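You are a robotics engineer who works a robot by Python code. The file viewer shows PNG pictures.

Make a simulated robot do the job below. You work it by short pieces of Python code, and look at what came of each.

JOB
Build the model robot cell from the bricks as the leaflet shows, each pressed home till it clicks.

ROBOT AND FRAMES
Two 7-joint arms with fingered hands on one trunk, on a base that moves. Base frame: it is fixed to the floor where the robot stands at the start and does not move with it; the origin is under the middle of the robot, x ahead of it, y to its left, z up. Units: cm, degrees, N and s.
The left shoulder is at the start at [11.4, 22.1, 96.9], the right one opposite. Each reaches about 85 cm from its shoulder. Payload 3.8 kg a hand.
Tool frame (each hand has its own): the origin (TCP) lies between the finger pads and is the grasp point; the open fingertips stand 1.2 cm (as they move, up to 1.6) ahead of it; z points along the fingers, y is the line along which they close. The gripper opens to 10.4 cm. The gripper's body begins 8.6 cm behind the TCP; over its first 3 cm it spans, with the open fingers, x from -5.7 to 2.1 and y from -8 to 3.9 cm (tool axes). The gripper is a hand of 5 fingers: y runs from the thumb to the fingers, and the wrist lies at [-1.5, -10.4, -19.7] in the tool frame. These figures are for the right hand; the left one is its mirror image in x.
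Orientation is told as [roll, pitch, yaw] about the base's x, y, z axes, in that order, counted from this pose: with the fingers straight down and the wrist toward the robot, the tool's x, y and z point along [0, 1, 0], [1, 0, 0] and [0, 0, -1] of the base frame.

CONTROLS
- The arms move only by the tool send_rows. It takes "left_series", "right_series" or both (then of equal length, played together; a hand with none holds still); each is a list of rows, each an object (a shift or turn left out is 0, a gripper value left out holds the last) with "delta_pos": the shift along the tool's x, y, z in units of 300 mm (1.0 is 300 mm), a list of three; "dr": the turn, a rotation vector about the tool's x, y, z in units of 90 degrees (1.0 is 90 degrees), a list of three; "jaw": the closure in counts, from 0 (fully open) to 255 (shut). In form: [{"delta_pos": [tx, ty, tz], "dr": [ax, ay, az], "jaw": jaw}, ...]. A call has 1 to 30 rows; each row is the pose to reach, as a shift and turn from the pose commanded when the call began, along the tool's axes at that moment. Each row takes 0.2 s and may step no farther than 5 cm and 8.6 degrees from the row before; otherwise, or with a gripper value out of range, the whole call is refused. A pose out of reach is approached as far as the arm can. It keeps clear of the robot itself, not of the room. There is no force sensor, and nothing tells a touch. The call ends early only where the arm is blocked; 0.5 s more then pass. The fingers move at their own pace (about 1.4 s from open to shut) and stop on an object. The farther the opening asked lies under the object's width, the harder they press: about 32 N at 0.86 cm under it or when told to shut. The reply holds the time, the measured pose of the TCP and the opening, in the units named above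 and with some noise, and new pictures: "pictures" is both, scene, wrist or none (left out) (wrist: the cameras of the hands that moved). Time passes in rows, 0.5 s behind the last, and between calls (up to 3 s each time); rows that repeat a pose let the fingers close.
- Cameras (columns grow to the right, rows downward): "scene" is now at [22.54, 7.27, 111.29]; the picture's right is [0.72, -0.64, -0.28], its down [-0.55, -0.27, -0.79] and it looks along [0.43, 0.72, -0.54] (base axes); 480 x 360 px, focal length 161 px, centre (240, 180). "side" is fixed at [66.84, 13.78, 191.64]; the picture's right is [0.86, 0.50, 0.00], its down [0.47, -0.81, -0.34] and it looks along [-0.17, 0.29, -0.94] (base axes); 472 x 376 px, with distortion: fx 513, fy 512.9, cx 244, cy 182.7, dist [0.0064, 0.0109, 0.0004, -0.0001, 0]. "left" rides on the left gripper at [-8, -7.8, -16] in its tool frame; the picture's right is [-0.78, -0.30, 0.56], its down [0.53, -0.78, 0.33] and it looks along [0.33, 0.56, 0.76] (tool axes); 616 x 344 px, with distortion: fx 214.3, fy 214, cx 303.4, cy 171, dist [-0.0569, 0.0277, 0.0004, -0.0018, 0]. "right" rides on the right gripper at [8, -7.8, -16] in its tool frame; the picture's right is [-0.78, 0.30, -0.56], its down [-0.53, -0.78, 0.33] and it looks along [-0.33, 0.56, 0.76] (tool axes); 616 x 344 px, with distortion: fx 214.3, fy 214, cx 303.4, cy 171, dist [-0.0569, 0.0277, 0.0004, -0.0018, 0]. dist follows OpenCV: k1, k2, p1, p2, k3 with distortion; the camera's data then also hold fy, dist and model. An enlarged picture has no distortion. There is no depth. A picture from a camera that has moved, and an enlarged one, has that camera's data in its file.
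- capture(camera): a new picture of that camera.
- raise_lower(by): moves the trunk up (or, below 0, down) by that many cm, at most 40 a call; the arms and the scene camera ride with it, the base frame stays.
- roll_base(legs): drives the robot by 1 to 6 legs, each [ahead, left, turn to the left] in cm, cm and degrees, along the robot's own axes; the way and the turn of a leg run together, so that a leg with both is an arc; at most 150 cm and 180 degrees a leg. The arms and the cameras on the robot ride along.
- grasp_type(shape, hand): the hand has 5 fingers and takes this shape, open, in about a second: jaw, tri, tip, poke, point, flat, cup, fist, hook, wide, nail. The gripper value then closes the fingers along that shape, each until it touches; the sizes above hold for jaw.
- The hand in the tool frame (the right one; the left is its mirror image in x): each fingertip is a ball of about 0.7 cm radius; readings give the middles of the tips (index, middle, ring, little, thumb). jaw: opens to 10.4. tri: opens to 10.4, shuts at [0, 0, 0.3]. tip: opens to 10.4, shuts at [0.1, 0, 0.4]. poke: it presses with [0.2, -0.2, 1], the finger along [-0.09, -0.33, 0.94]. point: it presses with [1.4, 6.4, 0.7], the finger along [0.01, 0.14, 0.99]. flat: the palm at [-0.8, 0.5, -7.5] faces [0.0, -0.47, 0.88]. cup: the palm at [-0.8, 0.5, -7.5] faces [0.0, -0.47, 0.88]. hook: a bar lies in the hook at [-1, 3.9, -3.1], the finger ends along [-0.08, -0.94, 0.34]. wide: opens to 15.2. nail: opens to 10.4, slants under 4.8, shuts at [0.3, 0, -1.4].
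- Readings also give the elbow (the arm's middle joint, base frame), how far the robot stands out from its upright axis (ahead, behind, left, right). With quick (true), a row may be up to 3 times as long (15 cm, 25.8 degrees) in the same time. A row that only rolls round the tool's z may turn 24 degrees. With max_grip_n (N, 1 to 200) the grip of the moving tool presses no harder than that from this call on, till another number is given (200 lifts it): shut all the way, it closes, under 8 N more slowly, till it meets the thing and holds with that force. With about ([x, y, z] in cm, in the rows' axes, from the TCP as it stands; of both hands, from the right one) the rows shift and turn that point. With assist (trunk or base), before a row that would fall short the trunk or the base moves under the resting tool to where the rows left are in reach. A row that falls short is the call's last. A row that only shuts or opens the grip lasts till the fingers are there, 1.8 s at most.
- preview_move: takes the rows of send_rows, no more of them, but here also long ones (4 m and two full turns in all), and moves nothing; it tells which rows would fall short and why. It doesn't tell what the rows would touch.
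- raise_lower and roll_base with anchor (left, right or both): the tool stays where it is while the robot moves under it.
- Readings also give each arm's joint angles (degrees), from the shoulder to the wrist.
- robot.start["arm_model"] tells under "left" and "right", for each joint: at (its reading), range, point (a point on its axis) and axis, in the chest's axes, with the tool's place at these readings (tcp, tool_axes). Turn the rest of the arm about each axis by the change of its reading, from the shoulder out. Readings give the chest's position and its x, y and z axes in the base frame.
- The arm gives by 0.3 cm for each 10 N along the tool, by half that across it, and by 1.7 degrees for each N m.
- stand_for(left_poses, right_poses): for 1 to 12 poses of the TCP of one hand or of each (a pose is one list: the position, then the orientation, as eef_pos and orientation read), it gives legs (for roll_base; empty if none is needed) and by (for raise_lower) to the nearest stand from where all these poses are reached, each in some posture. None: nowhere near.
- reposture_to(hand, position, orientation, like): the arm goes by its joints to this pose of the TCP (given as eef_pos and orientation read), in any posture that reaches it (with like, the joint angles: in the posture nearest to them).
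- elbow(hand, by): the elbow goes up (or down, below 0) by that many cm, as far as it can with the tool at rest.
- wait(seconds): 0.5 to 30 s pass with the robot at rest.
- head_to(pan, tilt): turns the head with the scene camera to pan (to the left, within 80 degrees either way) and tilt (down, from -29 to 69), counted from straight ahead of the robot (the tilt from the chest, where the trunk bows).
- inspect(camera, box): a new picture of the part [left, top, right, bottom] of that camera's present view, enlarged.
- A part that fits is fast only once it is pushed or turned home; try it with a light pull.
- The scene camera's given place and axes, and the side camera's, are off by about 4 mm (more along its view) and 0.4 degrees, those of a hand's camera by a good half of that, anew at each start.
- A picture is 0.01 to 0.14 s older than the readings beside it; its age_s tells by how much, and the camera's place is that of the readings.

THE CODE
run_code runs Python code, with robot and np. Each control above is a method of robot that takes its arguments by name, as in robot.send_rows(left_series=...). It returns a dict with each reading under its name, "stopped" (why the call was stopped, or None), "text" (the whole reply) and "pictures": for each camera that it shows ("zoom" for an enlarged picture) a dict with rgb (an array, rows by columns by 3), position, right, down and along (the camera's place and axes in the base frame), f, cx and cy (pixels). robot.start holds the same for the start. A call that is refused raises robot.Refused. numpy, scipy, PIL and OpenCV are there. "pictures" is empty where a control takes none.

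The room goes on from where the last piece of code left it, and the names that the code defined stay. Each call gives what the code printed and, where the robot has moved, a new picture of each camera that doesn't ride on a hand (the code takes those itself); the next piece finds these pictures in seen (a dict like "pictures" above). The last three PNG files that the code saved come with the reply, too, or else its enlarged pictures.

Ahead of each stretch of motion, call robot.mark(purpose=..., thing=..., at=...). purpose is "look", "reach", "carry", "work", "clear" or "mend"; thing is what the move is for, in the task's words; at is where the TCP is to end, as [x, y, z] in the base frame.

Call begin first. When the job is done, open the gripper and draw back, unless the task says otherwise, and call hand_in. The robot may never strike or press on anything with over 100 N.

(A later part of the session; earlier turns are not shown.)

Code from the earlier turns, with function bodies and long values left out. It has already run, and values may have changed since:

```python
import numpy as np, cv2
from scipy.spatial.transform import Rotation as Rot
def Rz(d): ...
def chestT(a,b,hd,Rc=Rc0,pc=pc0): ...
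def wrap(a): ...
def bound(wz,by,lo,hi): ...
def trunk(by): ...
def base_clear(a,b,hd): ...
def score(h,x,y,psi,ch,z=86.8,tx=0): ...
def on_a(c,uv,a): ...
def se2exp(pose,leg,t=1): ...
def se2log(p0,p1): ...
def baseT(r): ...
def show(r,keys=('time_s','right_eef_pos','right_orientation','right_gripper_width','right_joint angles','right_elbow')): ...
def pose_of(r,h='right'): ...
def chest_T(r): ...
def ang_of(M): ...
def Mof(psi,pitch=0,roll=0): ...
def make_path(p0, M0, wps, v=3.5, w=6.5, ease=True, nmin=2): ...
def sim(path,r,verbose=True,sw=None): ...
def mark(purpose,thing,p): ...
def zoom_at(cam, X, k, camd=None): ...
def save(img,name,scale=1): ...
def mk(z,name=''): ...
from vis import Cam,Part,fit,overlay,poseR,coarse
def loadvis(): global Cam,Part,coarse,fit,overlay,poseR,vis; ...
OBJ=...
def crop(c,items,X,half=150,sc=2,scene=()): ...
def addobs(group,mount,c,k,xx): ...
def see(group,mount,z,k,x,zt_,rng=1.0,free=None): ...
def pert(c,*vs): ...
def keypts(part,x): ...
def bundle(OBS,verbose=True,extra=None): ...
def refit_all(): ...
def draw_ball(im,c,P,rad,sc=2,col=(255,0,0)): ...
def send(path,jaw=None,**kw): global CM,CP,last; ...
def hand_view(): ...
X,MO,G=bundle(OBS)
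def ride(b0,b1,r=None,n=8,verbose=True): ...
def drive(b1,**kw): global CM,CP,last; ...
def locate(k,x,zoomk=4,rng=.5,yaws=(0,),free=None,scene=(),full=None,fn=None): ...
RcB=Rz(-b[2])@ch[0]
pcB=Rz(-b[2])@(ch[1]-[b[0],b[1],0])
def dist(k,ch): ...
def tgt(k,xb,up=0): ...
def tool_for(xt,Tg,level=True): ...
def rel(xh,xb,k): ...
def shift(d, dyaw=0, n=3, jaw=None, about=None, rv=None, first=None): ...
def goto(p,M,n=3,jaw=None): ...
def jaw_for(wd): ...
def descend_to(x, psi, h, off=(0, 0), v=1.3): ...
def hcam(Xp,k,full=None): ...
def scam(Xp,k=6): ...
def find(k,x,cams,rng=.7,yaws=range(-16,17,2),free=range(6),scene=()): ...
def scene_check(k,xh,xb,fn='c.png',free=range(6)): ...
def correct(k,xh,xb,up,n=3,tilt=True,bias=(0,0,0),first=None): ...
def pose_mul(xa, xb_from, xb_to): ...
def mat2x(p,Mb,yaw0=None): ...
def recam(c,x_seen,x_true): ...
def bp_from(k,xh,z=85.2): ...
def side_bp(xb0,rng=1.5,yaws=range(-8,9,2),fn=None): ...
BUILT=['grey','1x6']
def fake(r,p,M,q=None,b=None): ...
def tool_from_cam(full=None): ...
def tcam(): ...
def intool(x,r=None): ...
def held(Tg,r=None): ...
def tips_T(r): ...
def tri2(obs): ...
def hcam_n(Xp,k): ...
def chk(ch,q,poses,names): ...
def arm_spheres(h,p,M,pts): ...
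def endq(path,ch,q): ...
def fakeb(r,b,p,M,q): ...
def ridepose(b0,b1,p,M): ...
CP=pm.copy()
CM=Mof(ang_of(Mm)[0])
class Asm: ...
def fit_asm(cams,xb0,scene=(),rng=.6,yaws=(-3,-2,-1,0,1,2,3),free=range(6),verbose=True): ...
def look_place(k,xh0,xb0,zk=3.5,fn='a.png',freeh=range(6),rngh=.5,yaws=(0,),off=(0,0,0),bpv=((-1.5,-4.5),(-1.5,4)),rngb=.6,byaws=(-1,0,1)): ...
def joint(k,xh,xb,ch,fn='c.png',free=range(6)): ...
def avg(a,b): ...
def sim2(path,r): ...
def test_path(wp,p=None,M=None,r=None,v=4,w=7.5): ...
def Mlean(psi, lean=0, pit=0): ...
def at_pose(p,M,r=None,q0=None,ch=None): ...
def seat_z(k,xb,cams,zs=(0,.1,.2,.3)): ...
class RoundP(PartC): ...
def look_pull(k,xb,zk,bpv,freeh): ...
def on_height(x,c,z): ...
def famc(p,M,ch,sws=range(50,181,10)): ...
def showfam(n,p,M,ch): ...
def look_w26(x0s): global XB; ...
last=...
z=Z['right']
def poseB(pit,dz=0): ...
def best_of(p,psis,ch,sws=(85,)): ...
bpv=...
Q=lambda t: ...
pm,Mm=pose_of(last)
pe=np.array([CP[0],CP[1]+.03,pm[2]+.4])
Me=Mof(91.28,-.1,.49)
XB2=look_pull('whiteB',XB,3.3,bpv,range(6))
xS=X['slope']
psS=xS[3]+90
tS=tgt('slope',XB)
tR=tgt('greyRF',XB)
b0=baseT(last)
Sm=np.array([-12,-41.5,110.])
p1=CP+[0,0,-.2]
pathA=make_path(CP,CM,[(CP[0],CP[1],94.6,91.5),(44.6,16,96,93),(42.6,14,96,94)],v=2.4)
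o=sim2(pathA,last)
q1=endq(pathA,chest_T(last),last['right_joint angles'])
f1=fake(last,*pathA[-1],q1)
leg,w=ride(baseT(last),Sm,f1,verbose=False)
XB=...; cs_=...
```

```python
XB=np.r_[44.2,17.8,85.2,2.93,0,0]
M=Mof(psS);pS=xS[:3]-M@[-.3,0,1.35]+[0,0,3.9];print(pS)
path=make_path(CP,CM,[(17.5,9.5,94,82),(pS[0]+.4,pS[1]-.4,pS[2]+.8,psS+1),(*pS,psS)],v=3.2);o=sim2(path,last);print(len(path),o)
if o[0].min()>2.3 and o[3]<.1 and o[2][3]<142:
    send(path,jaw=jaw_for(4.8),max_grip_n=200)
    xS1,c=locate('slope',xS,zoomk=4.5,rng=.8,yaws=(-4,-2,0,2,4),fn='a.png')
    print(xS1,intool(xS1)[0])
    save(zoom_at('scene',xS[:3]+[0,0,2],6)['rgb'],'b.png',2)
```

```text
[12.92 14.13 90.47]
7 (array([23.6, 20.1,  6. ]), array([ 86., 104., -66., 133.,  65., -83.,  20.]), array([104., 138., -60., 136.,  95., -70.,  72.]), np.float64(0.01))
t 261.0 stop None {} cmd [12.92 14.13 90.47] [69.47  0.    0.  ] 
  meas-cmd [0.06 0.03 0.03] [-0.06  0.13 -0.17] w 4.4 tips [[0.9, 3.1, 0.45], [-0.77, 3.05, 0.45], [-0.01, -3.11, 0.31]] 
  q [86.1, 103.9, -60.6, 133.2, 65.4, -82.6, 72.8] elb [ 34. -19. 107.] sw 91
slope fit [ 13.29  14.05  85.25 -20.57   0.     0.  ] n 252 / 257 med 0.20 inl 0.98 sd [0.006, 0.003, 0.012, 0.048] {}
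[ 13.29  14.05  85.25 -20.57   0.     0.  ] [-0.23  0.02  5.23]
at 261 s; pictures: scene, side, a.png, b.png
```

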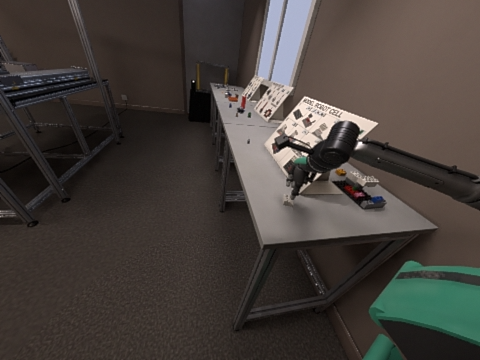

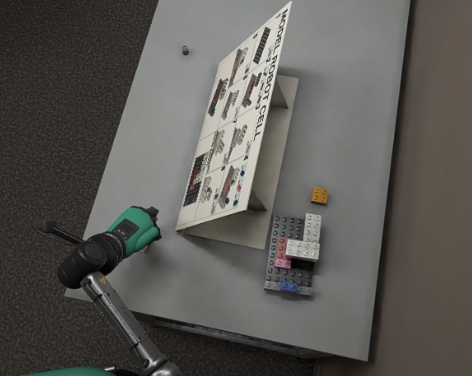

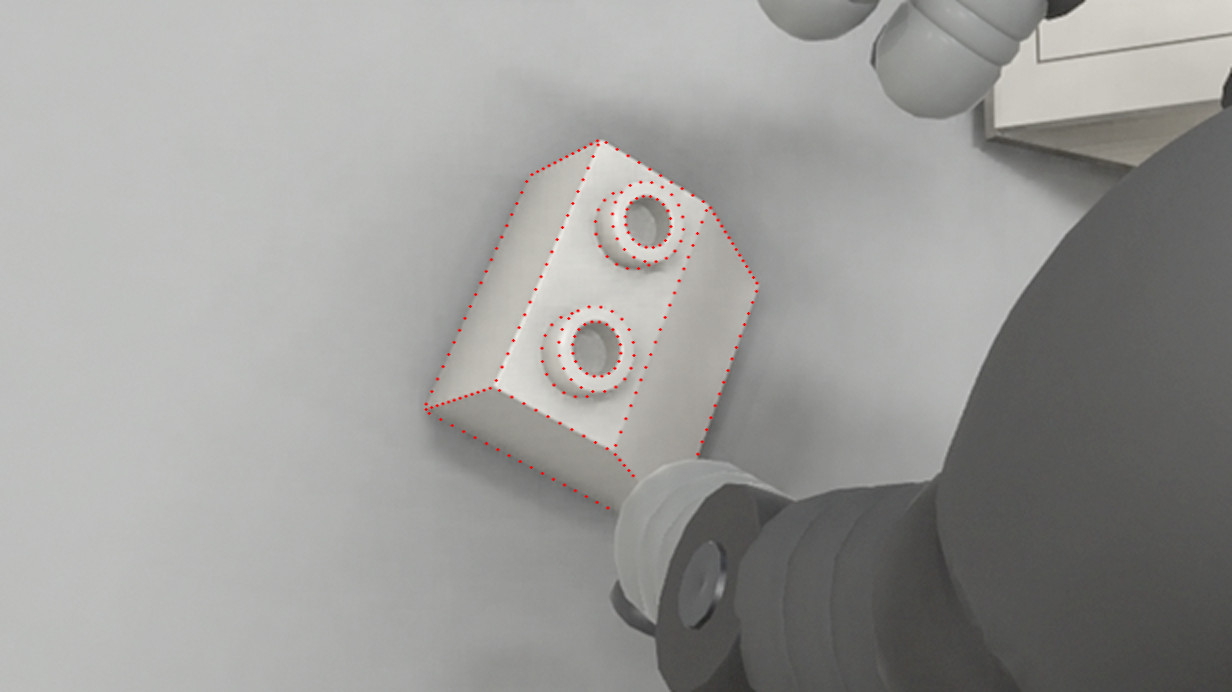

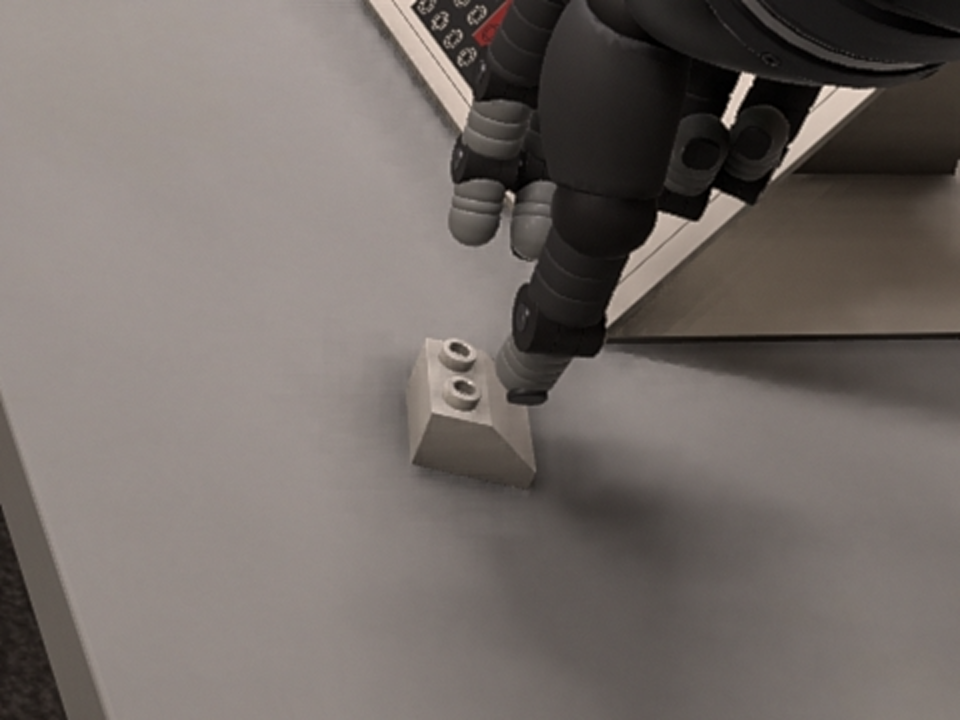

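```python
xS1[2]=85.22
path=descend_to(xS1,xS1[3]+90,1.4,(-.22,0))
print(sim2(path,last))
mark('reach','white slope brick',path[-1][0])
send(path+[path[-1]],jaw=[jaw_for(4.8)]*len(path)+[255],max_grip_n=13)
c=hcam(xS1[:3]+[0,0,1.2],4.5)
xS2=find('slope',xS1,[c],rng=.6,yaws=range(-6,7,2))
Tg=intool(xS2);print(Tg[0],Rot.from_matrix(Tg[1]).as_euler('xyz',degrees=True))
save(overlay(c,[(OBJ['slope'][0],xS2)]),'a.png')
cs_=scam(XB[:3]+[0,0,3],6);xb2,info=fit_asm([cs_],XB,rng=.75,yaws=(-1,0,1),free=(0,1,3));save(overlay(cs_,[(Asm(BUILT),xb2)]),'b.png')
```

```text
(array([24. , 17.6,  4.3]), array([ 83., 104., -66., 134.,  60., -82.,  73.]), array([ 86., 105., -61., 134.,  65., -77.,  76.]), np.float64(0.01))
t 263.8 stop None {} cmd [13.05 14.11 86.6 ] [69.43  0.    0.  ] 
  meas-cmd [0.12 0.09 0.13] [ 0.04  0.09 -0.03] w 2.39 tips [[0.95, 1.84, 0.57], [-0.84, 1.93, 0.49], [-0.02, -2.34, 0.27]] 
  q [82.4, 105.0, -65.0, 134.1, 60.2, -76.8, 76.2] elb [ 34. -19. 107.] sw 95
slope fit [ 13.32  14.14  85.29 -19.14  -0.88  -1.66] n 215 / 218 med 0.14 inl 0.96 sd [0.005, 0.004, 0.007, 0.035, 0.051, 0.032] {}
[-0.14 -0.11  1.42] [179.67   2.09 178.3 ]
asm fit [44.34 17.81 85.23  2.97  0.    0.  ] n 3532 / 4337 med 0.36 inl 0.84 sd [0.003, 0.002, 0.022] {}
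at 264 s; pictures: scene, side, a.png, b.png
```

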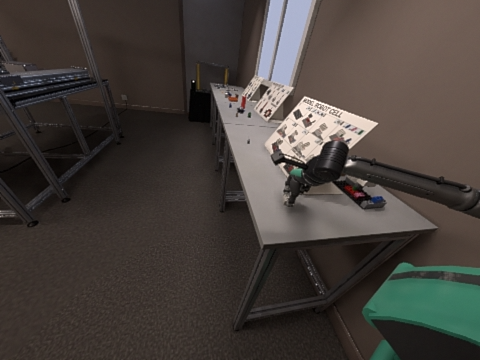

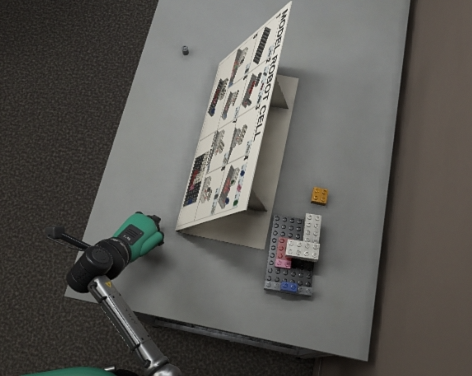

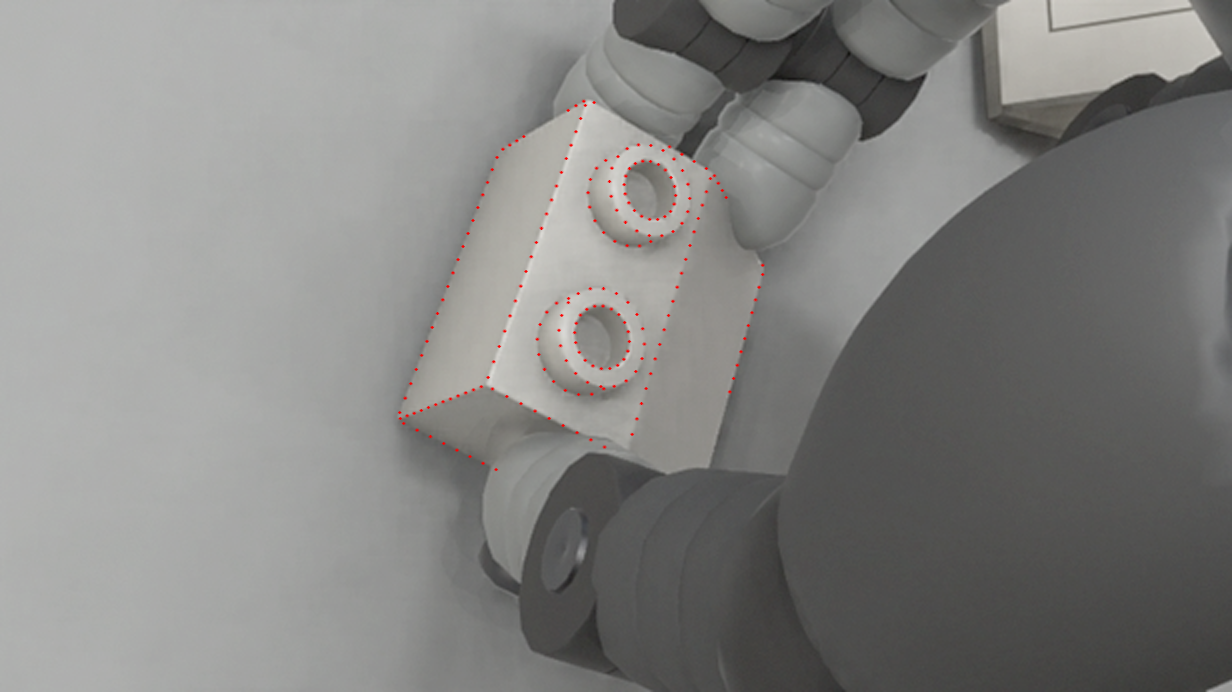

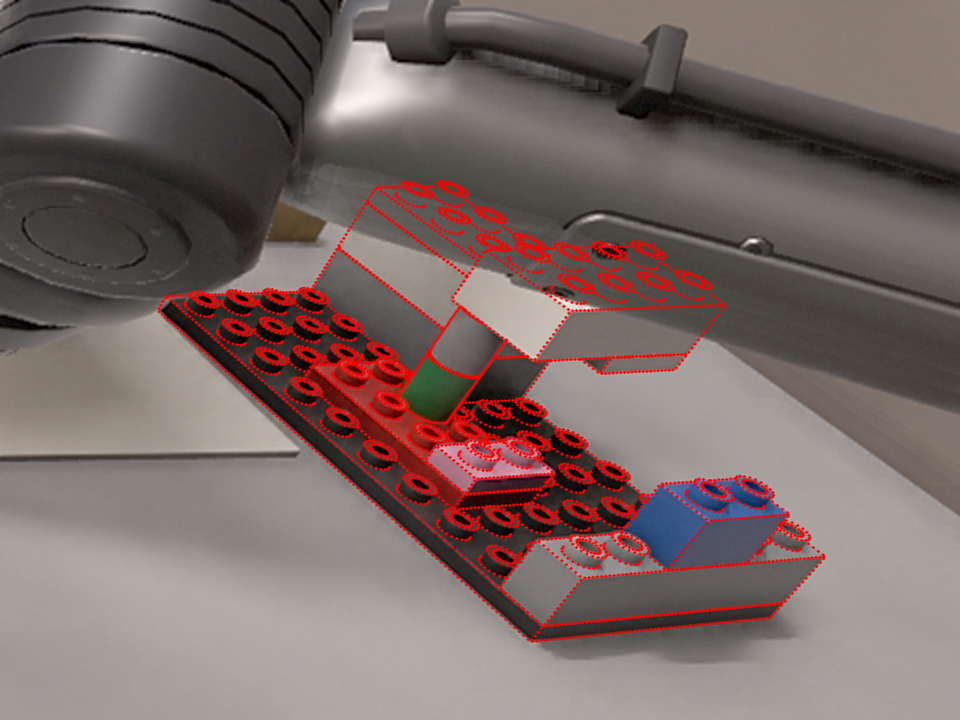

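```python
pt,Mt=tool_for(tgt('slope',XB,1.3),Tg);ps=ang_of(Mt)[0];print(pt,ps)
wp=[(CP[0]+.2,CP[1]-.4,89.8,70),(19,8.5,94,80),(31,7,96.2,92),(42,12,96.8,92),(pt[0]-.3,pt[1]-.5,96.5,ps),(pt[0],pt[1],95.9,ps)]
path=make_path(CP,CM,wp,v=3.6);path+=make_path(*path[-1],[(*pt,ps)],v=.8);o=sim2(path,last);print(len(path),o)
if o[0].min()>2.8 and o[3]<.1 and o[2][3]<142:
    mark('carry','white slope brick',pt-[0,0,1.3])
    send(path)
    bpv=((-1.5,-4.5),(-2,3))
    xh,XB,ch=look_place('slope',held(Tg),XB,zk=4,yaws=(-4,-2,0,2,4),bpv=bpv,byaws=(-1,0,1),off=(-1,0,-.7))
    xs=joint('slope',xh,XB,ch)
```

```text
[47.26 18.07 94.94] 91.2335018906549
18 (array([ 9.7, 19. ,  4.1]), array([ 84., 105., -68.,  65.,  63., -80., -23.]), array([101., 135., -60., 138., 102., -66.,  74.]), np.float64(0.01))
t 267.8 stop None {} cmd [47.26 18.07 94.94] [91.23  0.    0.  ] 
  meas-cmd [ 0.17 -0.06 -0.05] [-0.3   0.19 -0.13] w 2.39 tips [[0.88, 1.82, 0.43], [-0.84, 1.93, 0.49], [-0.02, -2.34, 0.27]] 
  q [97.1, 106.6, -66.3, 64.9, 99.8, -71.1, -23.1] elb [ 35. -21. 106.] sw 78
slope fit [47.44 17.87 93.44  3.22 -0.06 -0.98] n 222 / 224 med 0.17 inl 0.97 sd [0.004, 0.006, 0.008, 0.046, 0.064, 0.039] {}
asm fit [44.16 17.78 85.14  3.04  0.14  0.19] n 6729 / 6967 med 0.25 inl 0.87 sd [0.0, 0.001, 0.001, 0.004, 0.006, 0.006] {}
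  offset from seat [0.06, -0.067, 1.298] rot [-0.19 -1.17  0.18] in tool [-0.13 -0.11  1.4 ]
  joint: offset [0.062, -0.06, 1.295] rot [-0.11 -1.21  0.24] n 424 med 0.21 scene shift [0.17 0.03 0.11 0.07] med 0.37
at 268 s; pictures: scene, side, a.png, c.png
```

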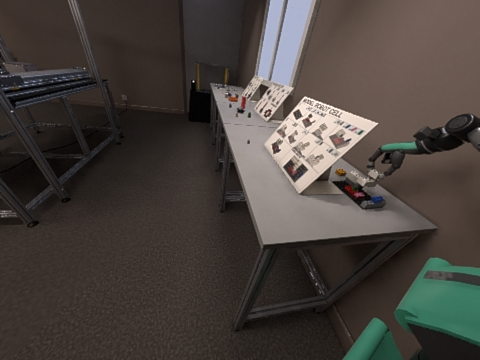

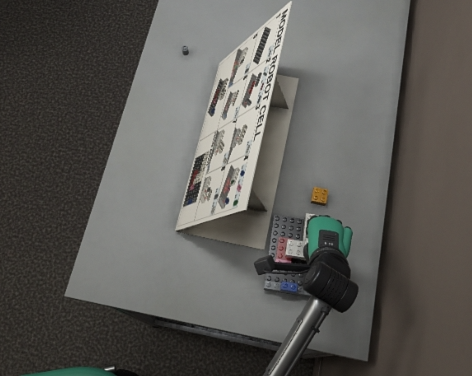

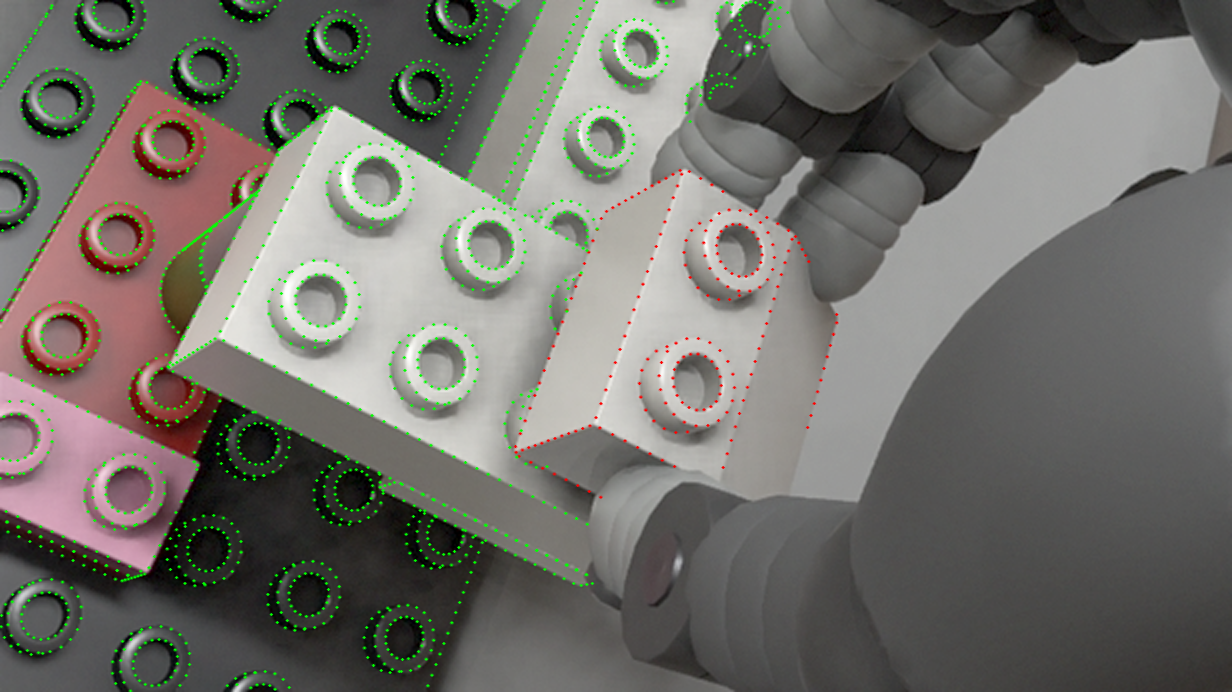

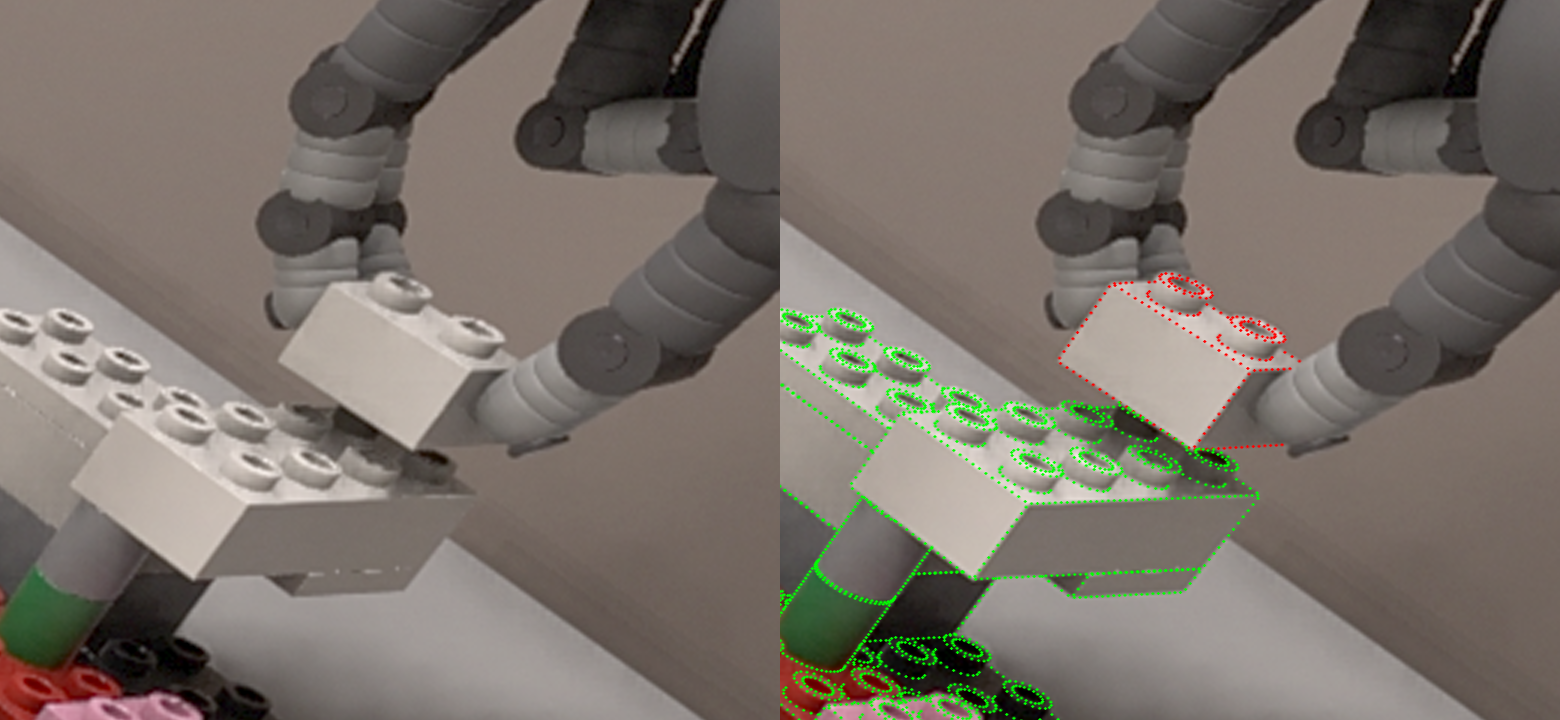

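```python
Tg=intool(xh);xa=avg(xh,xs);d,rv=rel(xa,XB,'slope');xa[:3]-=poseR(XB)@np.r_[d[:2]*.25,0]
correct('slope',xa,XB,0.68,bias=(0,-.35,0))
xh,XB,ch=look_place('slope',held(Tg),XB,zk=4,yaws=(-2,0,2),bpv=bpv,byaws=(0,),rngb=.3,off=(-1,0,-.7))
xs=joint('slope',xh,XB,ch);Tg=intool(xh)
d,rv=rel(avg(xh,xs),XB,'slope')
if np.abs(d[:2]).max()<.12 and abs(rv[2])<1:
    dd=poseR(XB)@np.r_[-d[:2]*.65,0];p0=CP.copy();M1=Rz(-rv[2]*.7)@CM;dz=d[2]-.2
    send([(p0+dd+[0,0,-dz*t],M1) for t in (.2,.6,1)])
    xh,XB,ch=look_place('slope',held(Tg),XB,zk=4,yaws=(-2,0,2),bpv=bpv,byaws=(0,),rngb=.3,off=(-1,0,-.7))
    xs=joint('slope',xh,XB,ch)
```

```text
t 268.7 stop None {} cmd [47.23 18.12 94.32] [91.02 -0.17  0.83] 
  meas-cmd [ 0.1  -0.01  0.07] [-0.17  0.36  0.08] w 2.39 tips [[0.88, 1.82, 0.43], [-0.84, 1.93, 0.49], [-0.02, -2.34, 0.27]] 
  q [97.3, 106.6, -67.5, 64.5, 101.2, -70.5, -23.6] elb [ 35. -21. 106.] sw 79
slope fit [47.41 18.04 92.91  3.17  0.03 -0.06] n 219 / 221 med 0.16 inl 0.98 sd [0.003, 0.005, 0.008, 0.044, 0.06, 0.038] {}
asm fit [44.21 17.93 85.14  2.99  0.15  0.15] n 6532 / 6760 med 0.25 inl 0.88 sd [0.0, 0.001, 0.001, 0.004, 0.006, 0.007] {}
  offset from seat [-0.012, -0.031, 0.755] rot [-0.13 -0.21  0.19] in tool [-0.12 -0.12  1.39]
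  joint: offset [-0.008, -0.025, 0.748] rot [-0.07 -0.24  0.24] n 417 med 0.21 scene shift [ 0.13 -0.1   0.09  0.13] med 0.38
t 269.5 stop None {} cmd [47.23 18.14 93.77] [90.87 -0.17  0.83] 
  meas-cmd [ 0.06 -0.05  0.22] [-0.07  0.36 -0.27] w 2.39 tips [[0.88, 1.82, 0.43], [-0.84, 1.93, 0.49], [-0.11, -2.3, 0.3]] 
  q [97.2, 107.1, -68.6, 65.3, 101.7, -69.2, -22.9] elb [ 35. -21. 106.] sw 80
slope fit [47.39 18.05 92.53  2.99  0.27 -0.65] n 220 / 222 med 0.15 inl 0.98 sd [0.003, 0.005, 0.007, 0.039, 0.051, 0.036] {}
asm fit [44.16 17.9  85.17  2.86  0.11  0.13] n 6474 / 6661 med 0.25 inl 0.88 sd [0.0, 0.001, 0.001, 0.004, 0.006, 0.007] {}
  offset from seat [0.023, 0.006, 0.35] rot [ 0.17 -0.77  0.13] in tool [-0.16 -0.1   1.38]
  joint: offset [0.021, 0.005, 0.354] rot [ 0.16 -0.79  0.16] n 416 med 0.20 scene shift [ 0.13 -0.1   0.07  0.15] med 0.37
at 270 s; pictures: scene, side, a.png, c.png
```

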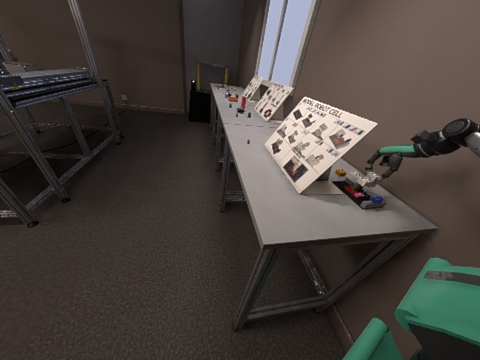

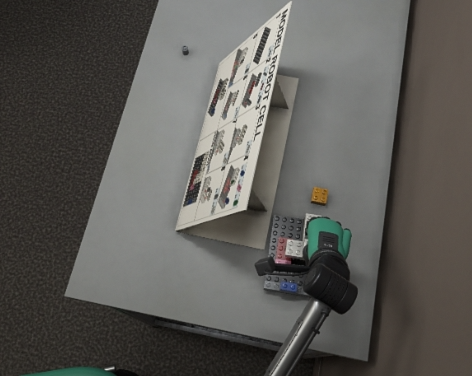

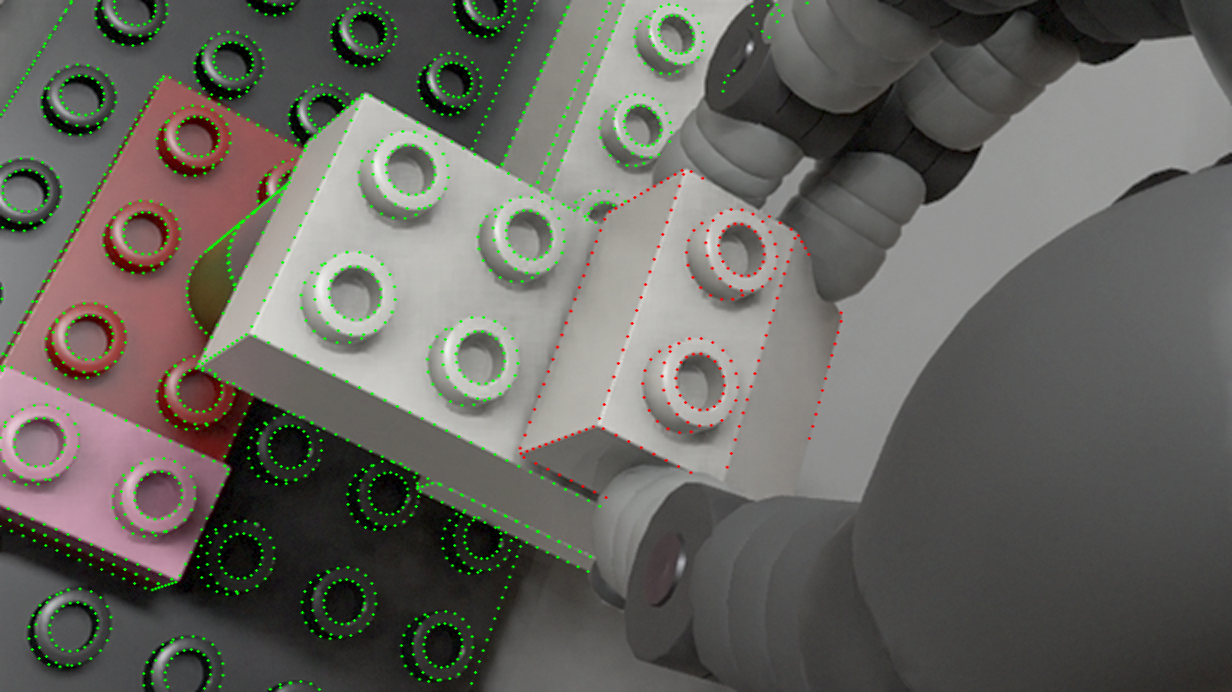

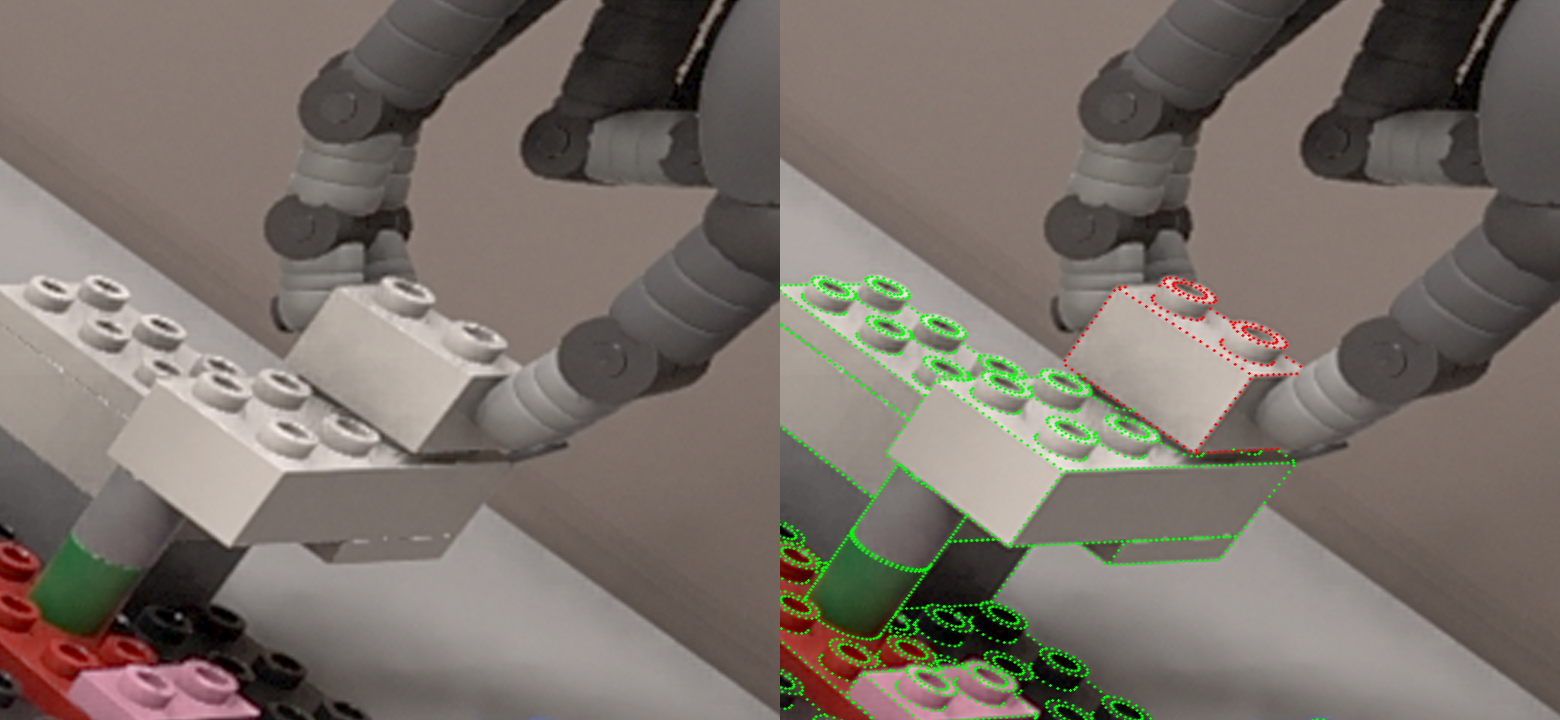

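```python
mark('work','white slope brick',CP+[0,0,-.35])
about=xh[:3]+(CP-pose_of(last)[0])
shift([0,-.02,-.35],n=2,rv=[-.3,.3,0],about=about)
p0,M0=CP.copy(),CM.copy();about=about+[0,0,-.35]
Q=lambda t:Rot.from_rotvec(np.array([-.5,.3,0])*t,degrees=True).as_matrix()
send([(about+Q(t)@(p0-about)+np.array([0,-.04,-.85])*t,Q(t)@M0) for t in (.2,.45,.75,1)],jaw=255,max_grip_n=22)
xh,XB,ch=look_place('slope',tgt('slope',XB,.08),XB,zk=4,yaws=(-1,0,1),bpv=bpv,byaws=(-1,0,1),rngb=.4,off=(-1,0,-.7))
xs=joint('slope',xh,XB,ch)
```

```text
t 270.2 stop None {} cmd [47.24 18.12 93.42] [90.87  0.13  1.14] 
  meas-cmd [ 0.12 -0.08  0.43] [ 0.53 -0.03 -0.27] w 2.39 tips [[0.88, 1.82, 0.43], [-0.8, 1.89, 0.36], [-0.11, -2.3, 0.3]] 
  q [97.2, 107.2, -69.0, 65.3, 102.0, -68.8, -23.1] elb [ 35. -21. 106.] sw 81
t 271.2 stop None {} cmd [47.25 18.1  92.57] [90.87  0.63  1.45] 
  meas-cmd [ 0.11 -0.09  0.74] [ 0.62  0.06 -0.37] w 2.29 tips [[0.88, 1.76, 0.43], [-0.89, 1.93, 0.4], [-0.13, -2.21, 0.29]] 
  q [97.1, 107.0, -69.5, 64.8, 102.5, -68.6, -23.3] elb [ 34. -21. 106.] sw 81
slope fit [47.38 17.97 92.14  2.66 -0.18 -0.06] n 220 / 223 med 0.16 inl 0.97 sd [0.004, 0.007, 0.009, 0.049, 0.071, 0.041] {}
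asm fit [44.17 17.86 85.07  2.95  0.16  0.19] n 6384 / 6578 med 0.26 inl 0.88 sd [0.0, 0.001, 0.001, 0.004, 0.006, 0.006] {}
  offset from seat [-0.007, -0.034, 0.058] rot [-0.34 -0.25 -0.29] in tool [-0.16 -0.1   1.2 ]
  joint: offset [0.011, -0.003, 0.022] rot [-0.07 -0.28 -0.13] n 402 med 0.20 scene shift [ 0.15 -0.04  0.15  0.08] med 0.38
at 271 s; pictures: scene, side, a.png, c.png
```

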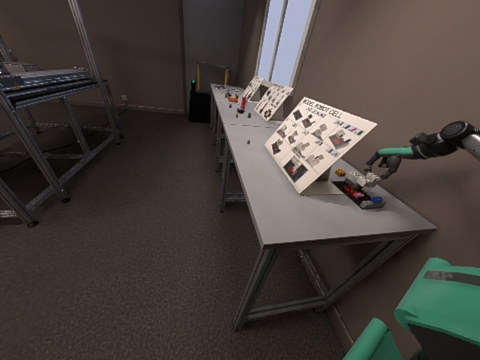

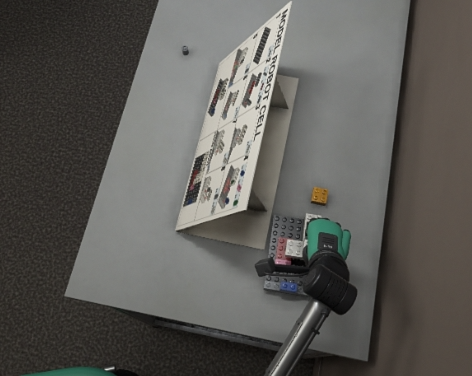

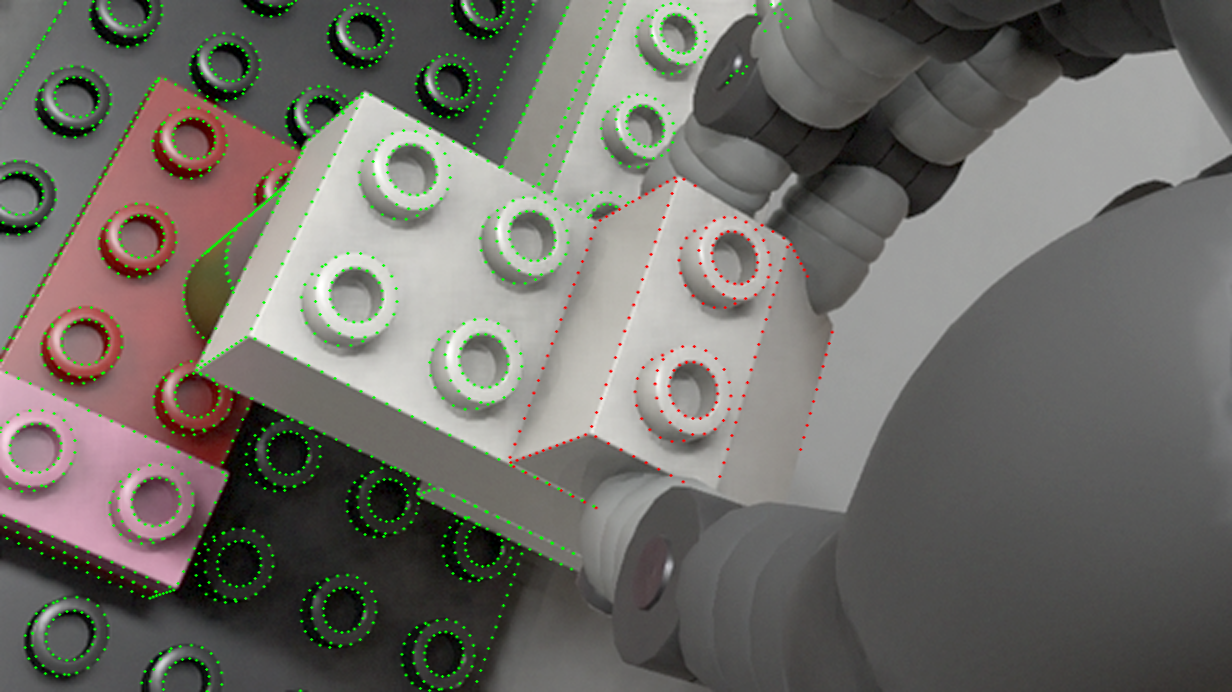

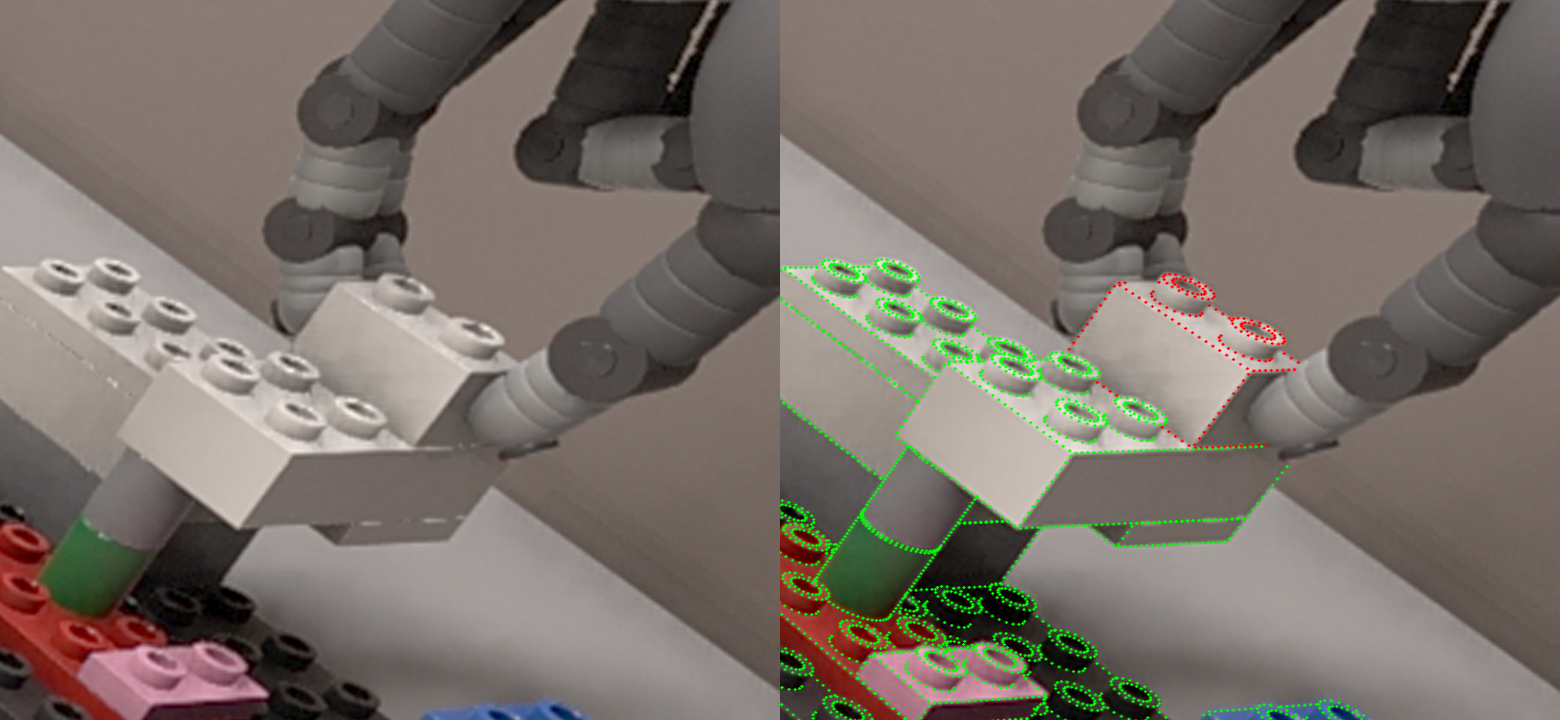

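```python
pm,Mm=pose_of(last)
mark('work','white slope brick',pm+[0,0,.3])
send([(CP+[0,0,-.28],CM),(CP+[0,0,-.28],CM)])
xh,XB,ch=look_place('slope',tgt('slope',XB,.03),XB,zk=4,yaws=(0,),bpv=bpv,byaws=(0,),rngb=.3,off=(-1,0,-.7),fn=None)
xs=joint('slope',xh,XB,ch,fn=None)
pe=np.array([CP[0],CP[1]+.03,pm[2]+.45]);Me=Mof(90.87,0.1,1.3)
send(goto(pe,Me,4),jaw=255,max_grip_n=14)
XB2=look_pull('slope',XB,4,bpv,range(6))
cs_=scam(tgt('whiteB',XB2,0)[:3]+[0,1,0],6);save(cs_.rgb,'b.png',3)
```

```text
t 271.7 stop None {} cmd [47.25 18.1  92.29] [90.87  0.63  1.45] 
  meas-cmd [ 0.09 -0.11  1.  ] [ 0.73 -0.04 -0.27] w 2.23 tips [[0.88, 1.76, 0.43], [-0.89, 1.93, 0.4], [-0.13, -2.21, 0.29]] 
  q [97.1, 107.1, -69.8, 64.9, 102.7, -68.2, -23.3] elb [ 35. -21. 106.] sw 81
slope fit [47.31 17.99 92.25  2.57 -0.01 -0.1 ] n 218 / 224 med 0.14 inl 0.96 sd [0.004, 0.007, 0.008, 0.046, 0.069, 0.035] {}
asm fit [44.1  17.88 85.19  2.88  0.24  0.13] n 6363 / 6564 med 0.26 inl 0.88 sd [0.0, 0.001, 0.001, 0.004, 0.006, 0.007] {}
  offset from seat [-0.001, -0.029, 0.049] rot [-0.24 -0.23 -0.31] in tool [-0.17 -0.09  1.19]
  joint: offset [0.006, -0.019, 0.034] rot [-0.18 -0.26 -0.25] n 405 med 0.20 scene shift [ 0.27 -0.03  0.    0.2 ] med 0.39
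t 273.0 stop None {} cmd [47.25 18.13 93.76] [90.87  0.1   1.3 ] 
  meas-cmd [ 0.19 -0.02  0.04] [-0.    0.3  -0.37] w 2.36 tips [[0.76, 1.66, 0.42], [-0.9, 1.81, 0.44], [-0.07, -2.36, 0.32]] 
  q [96.9, 106.9, -68.4, 64.7, 102.0, -69.4, -23.2] elb [ 35. -21. 107.] sw 80
plate [44.55 17.87 85.47  2.26 -0.03 -1.16] med 0.25
slope height (fit from several starts) [(np.float64(0.18), 219, np.float64(0.044), [0.17, -0.14]), (np.float64(0.2), 219, np.float64(0.048), [0.22, -0.1])]
at 273 s; pictures: scene, side, a.png, b.png
```

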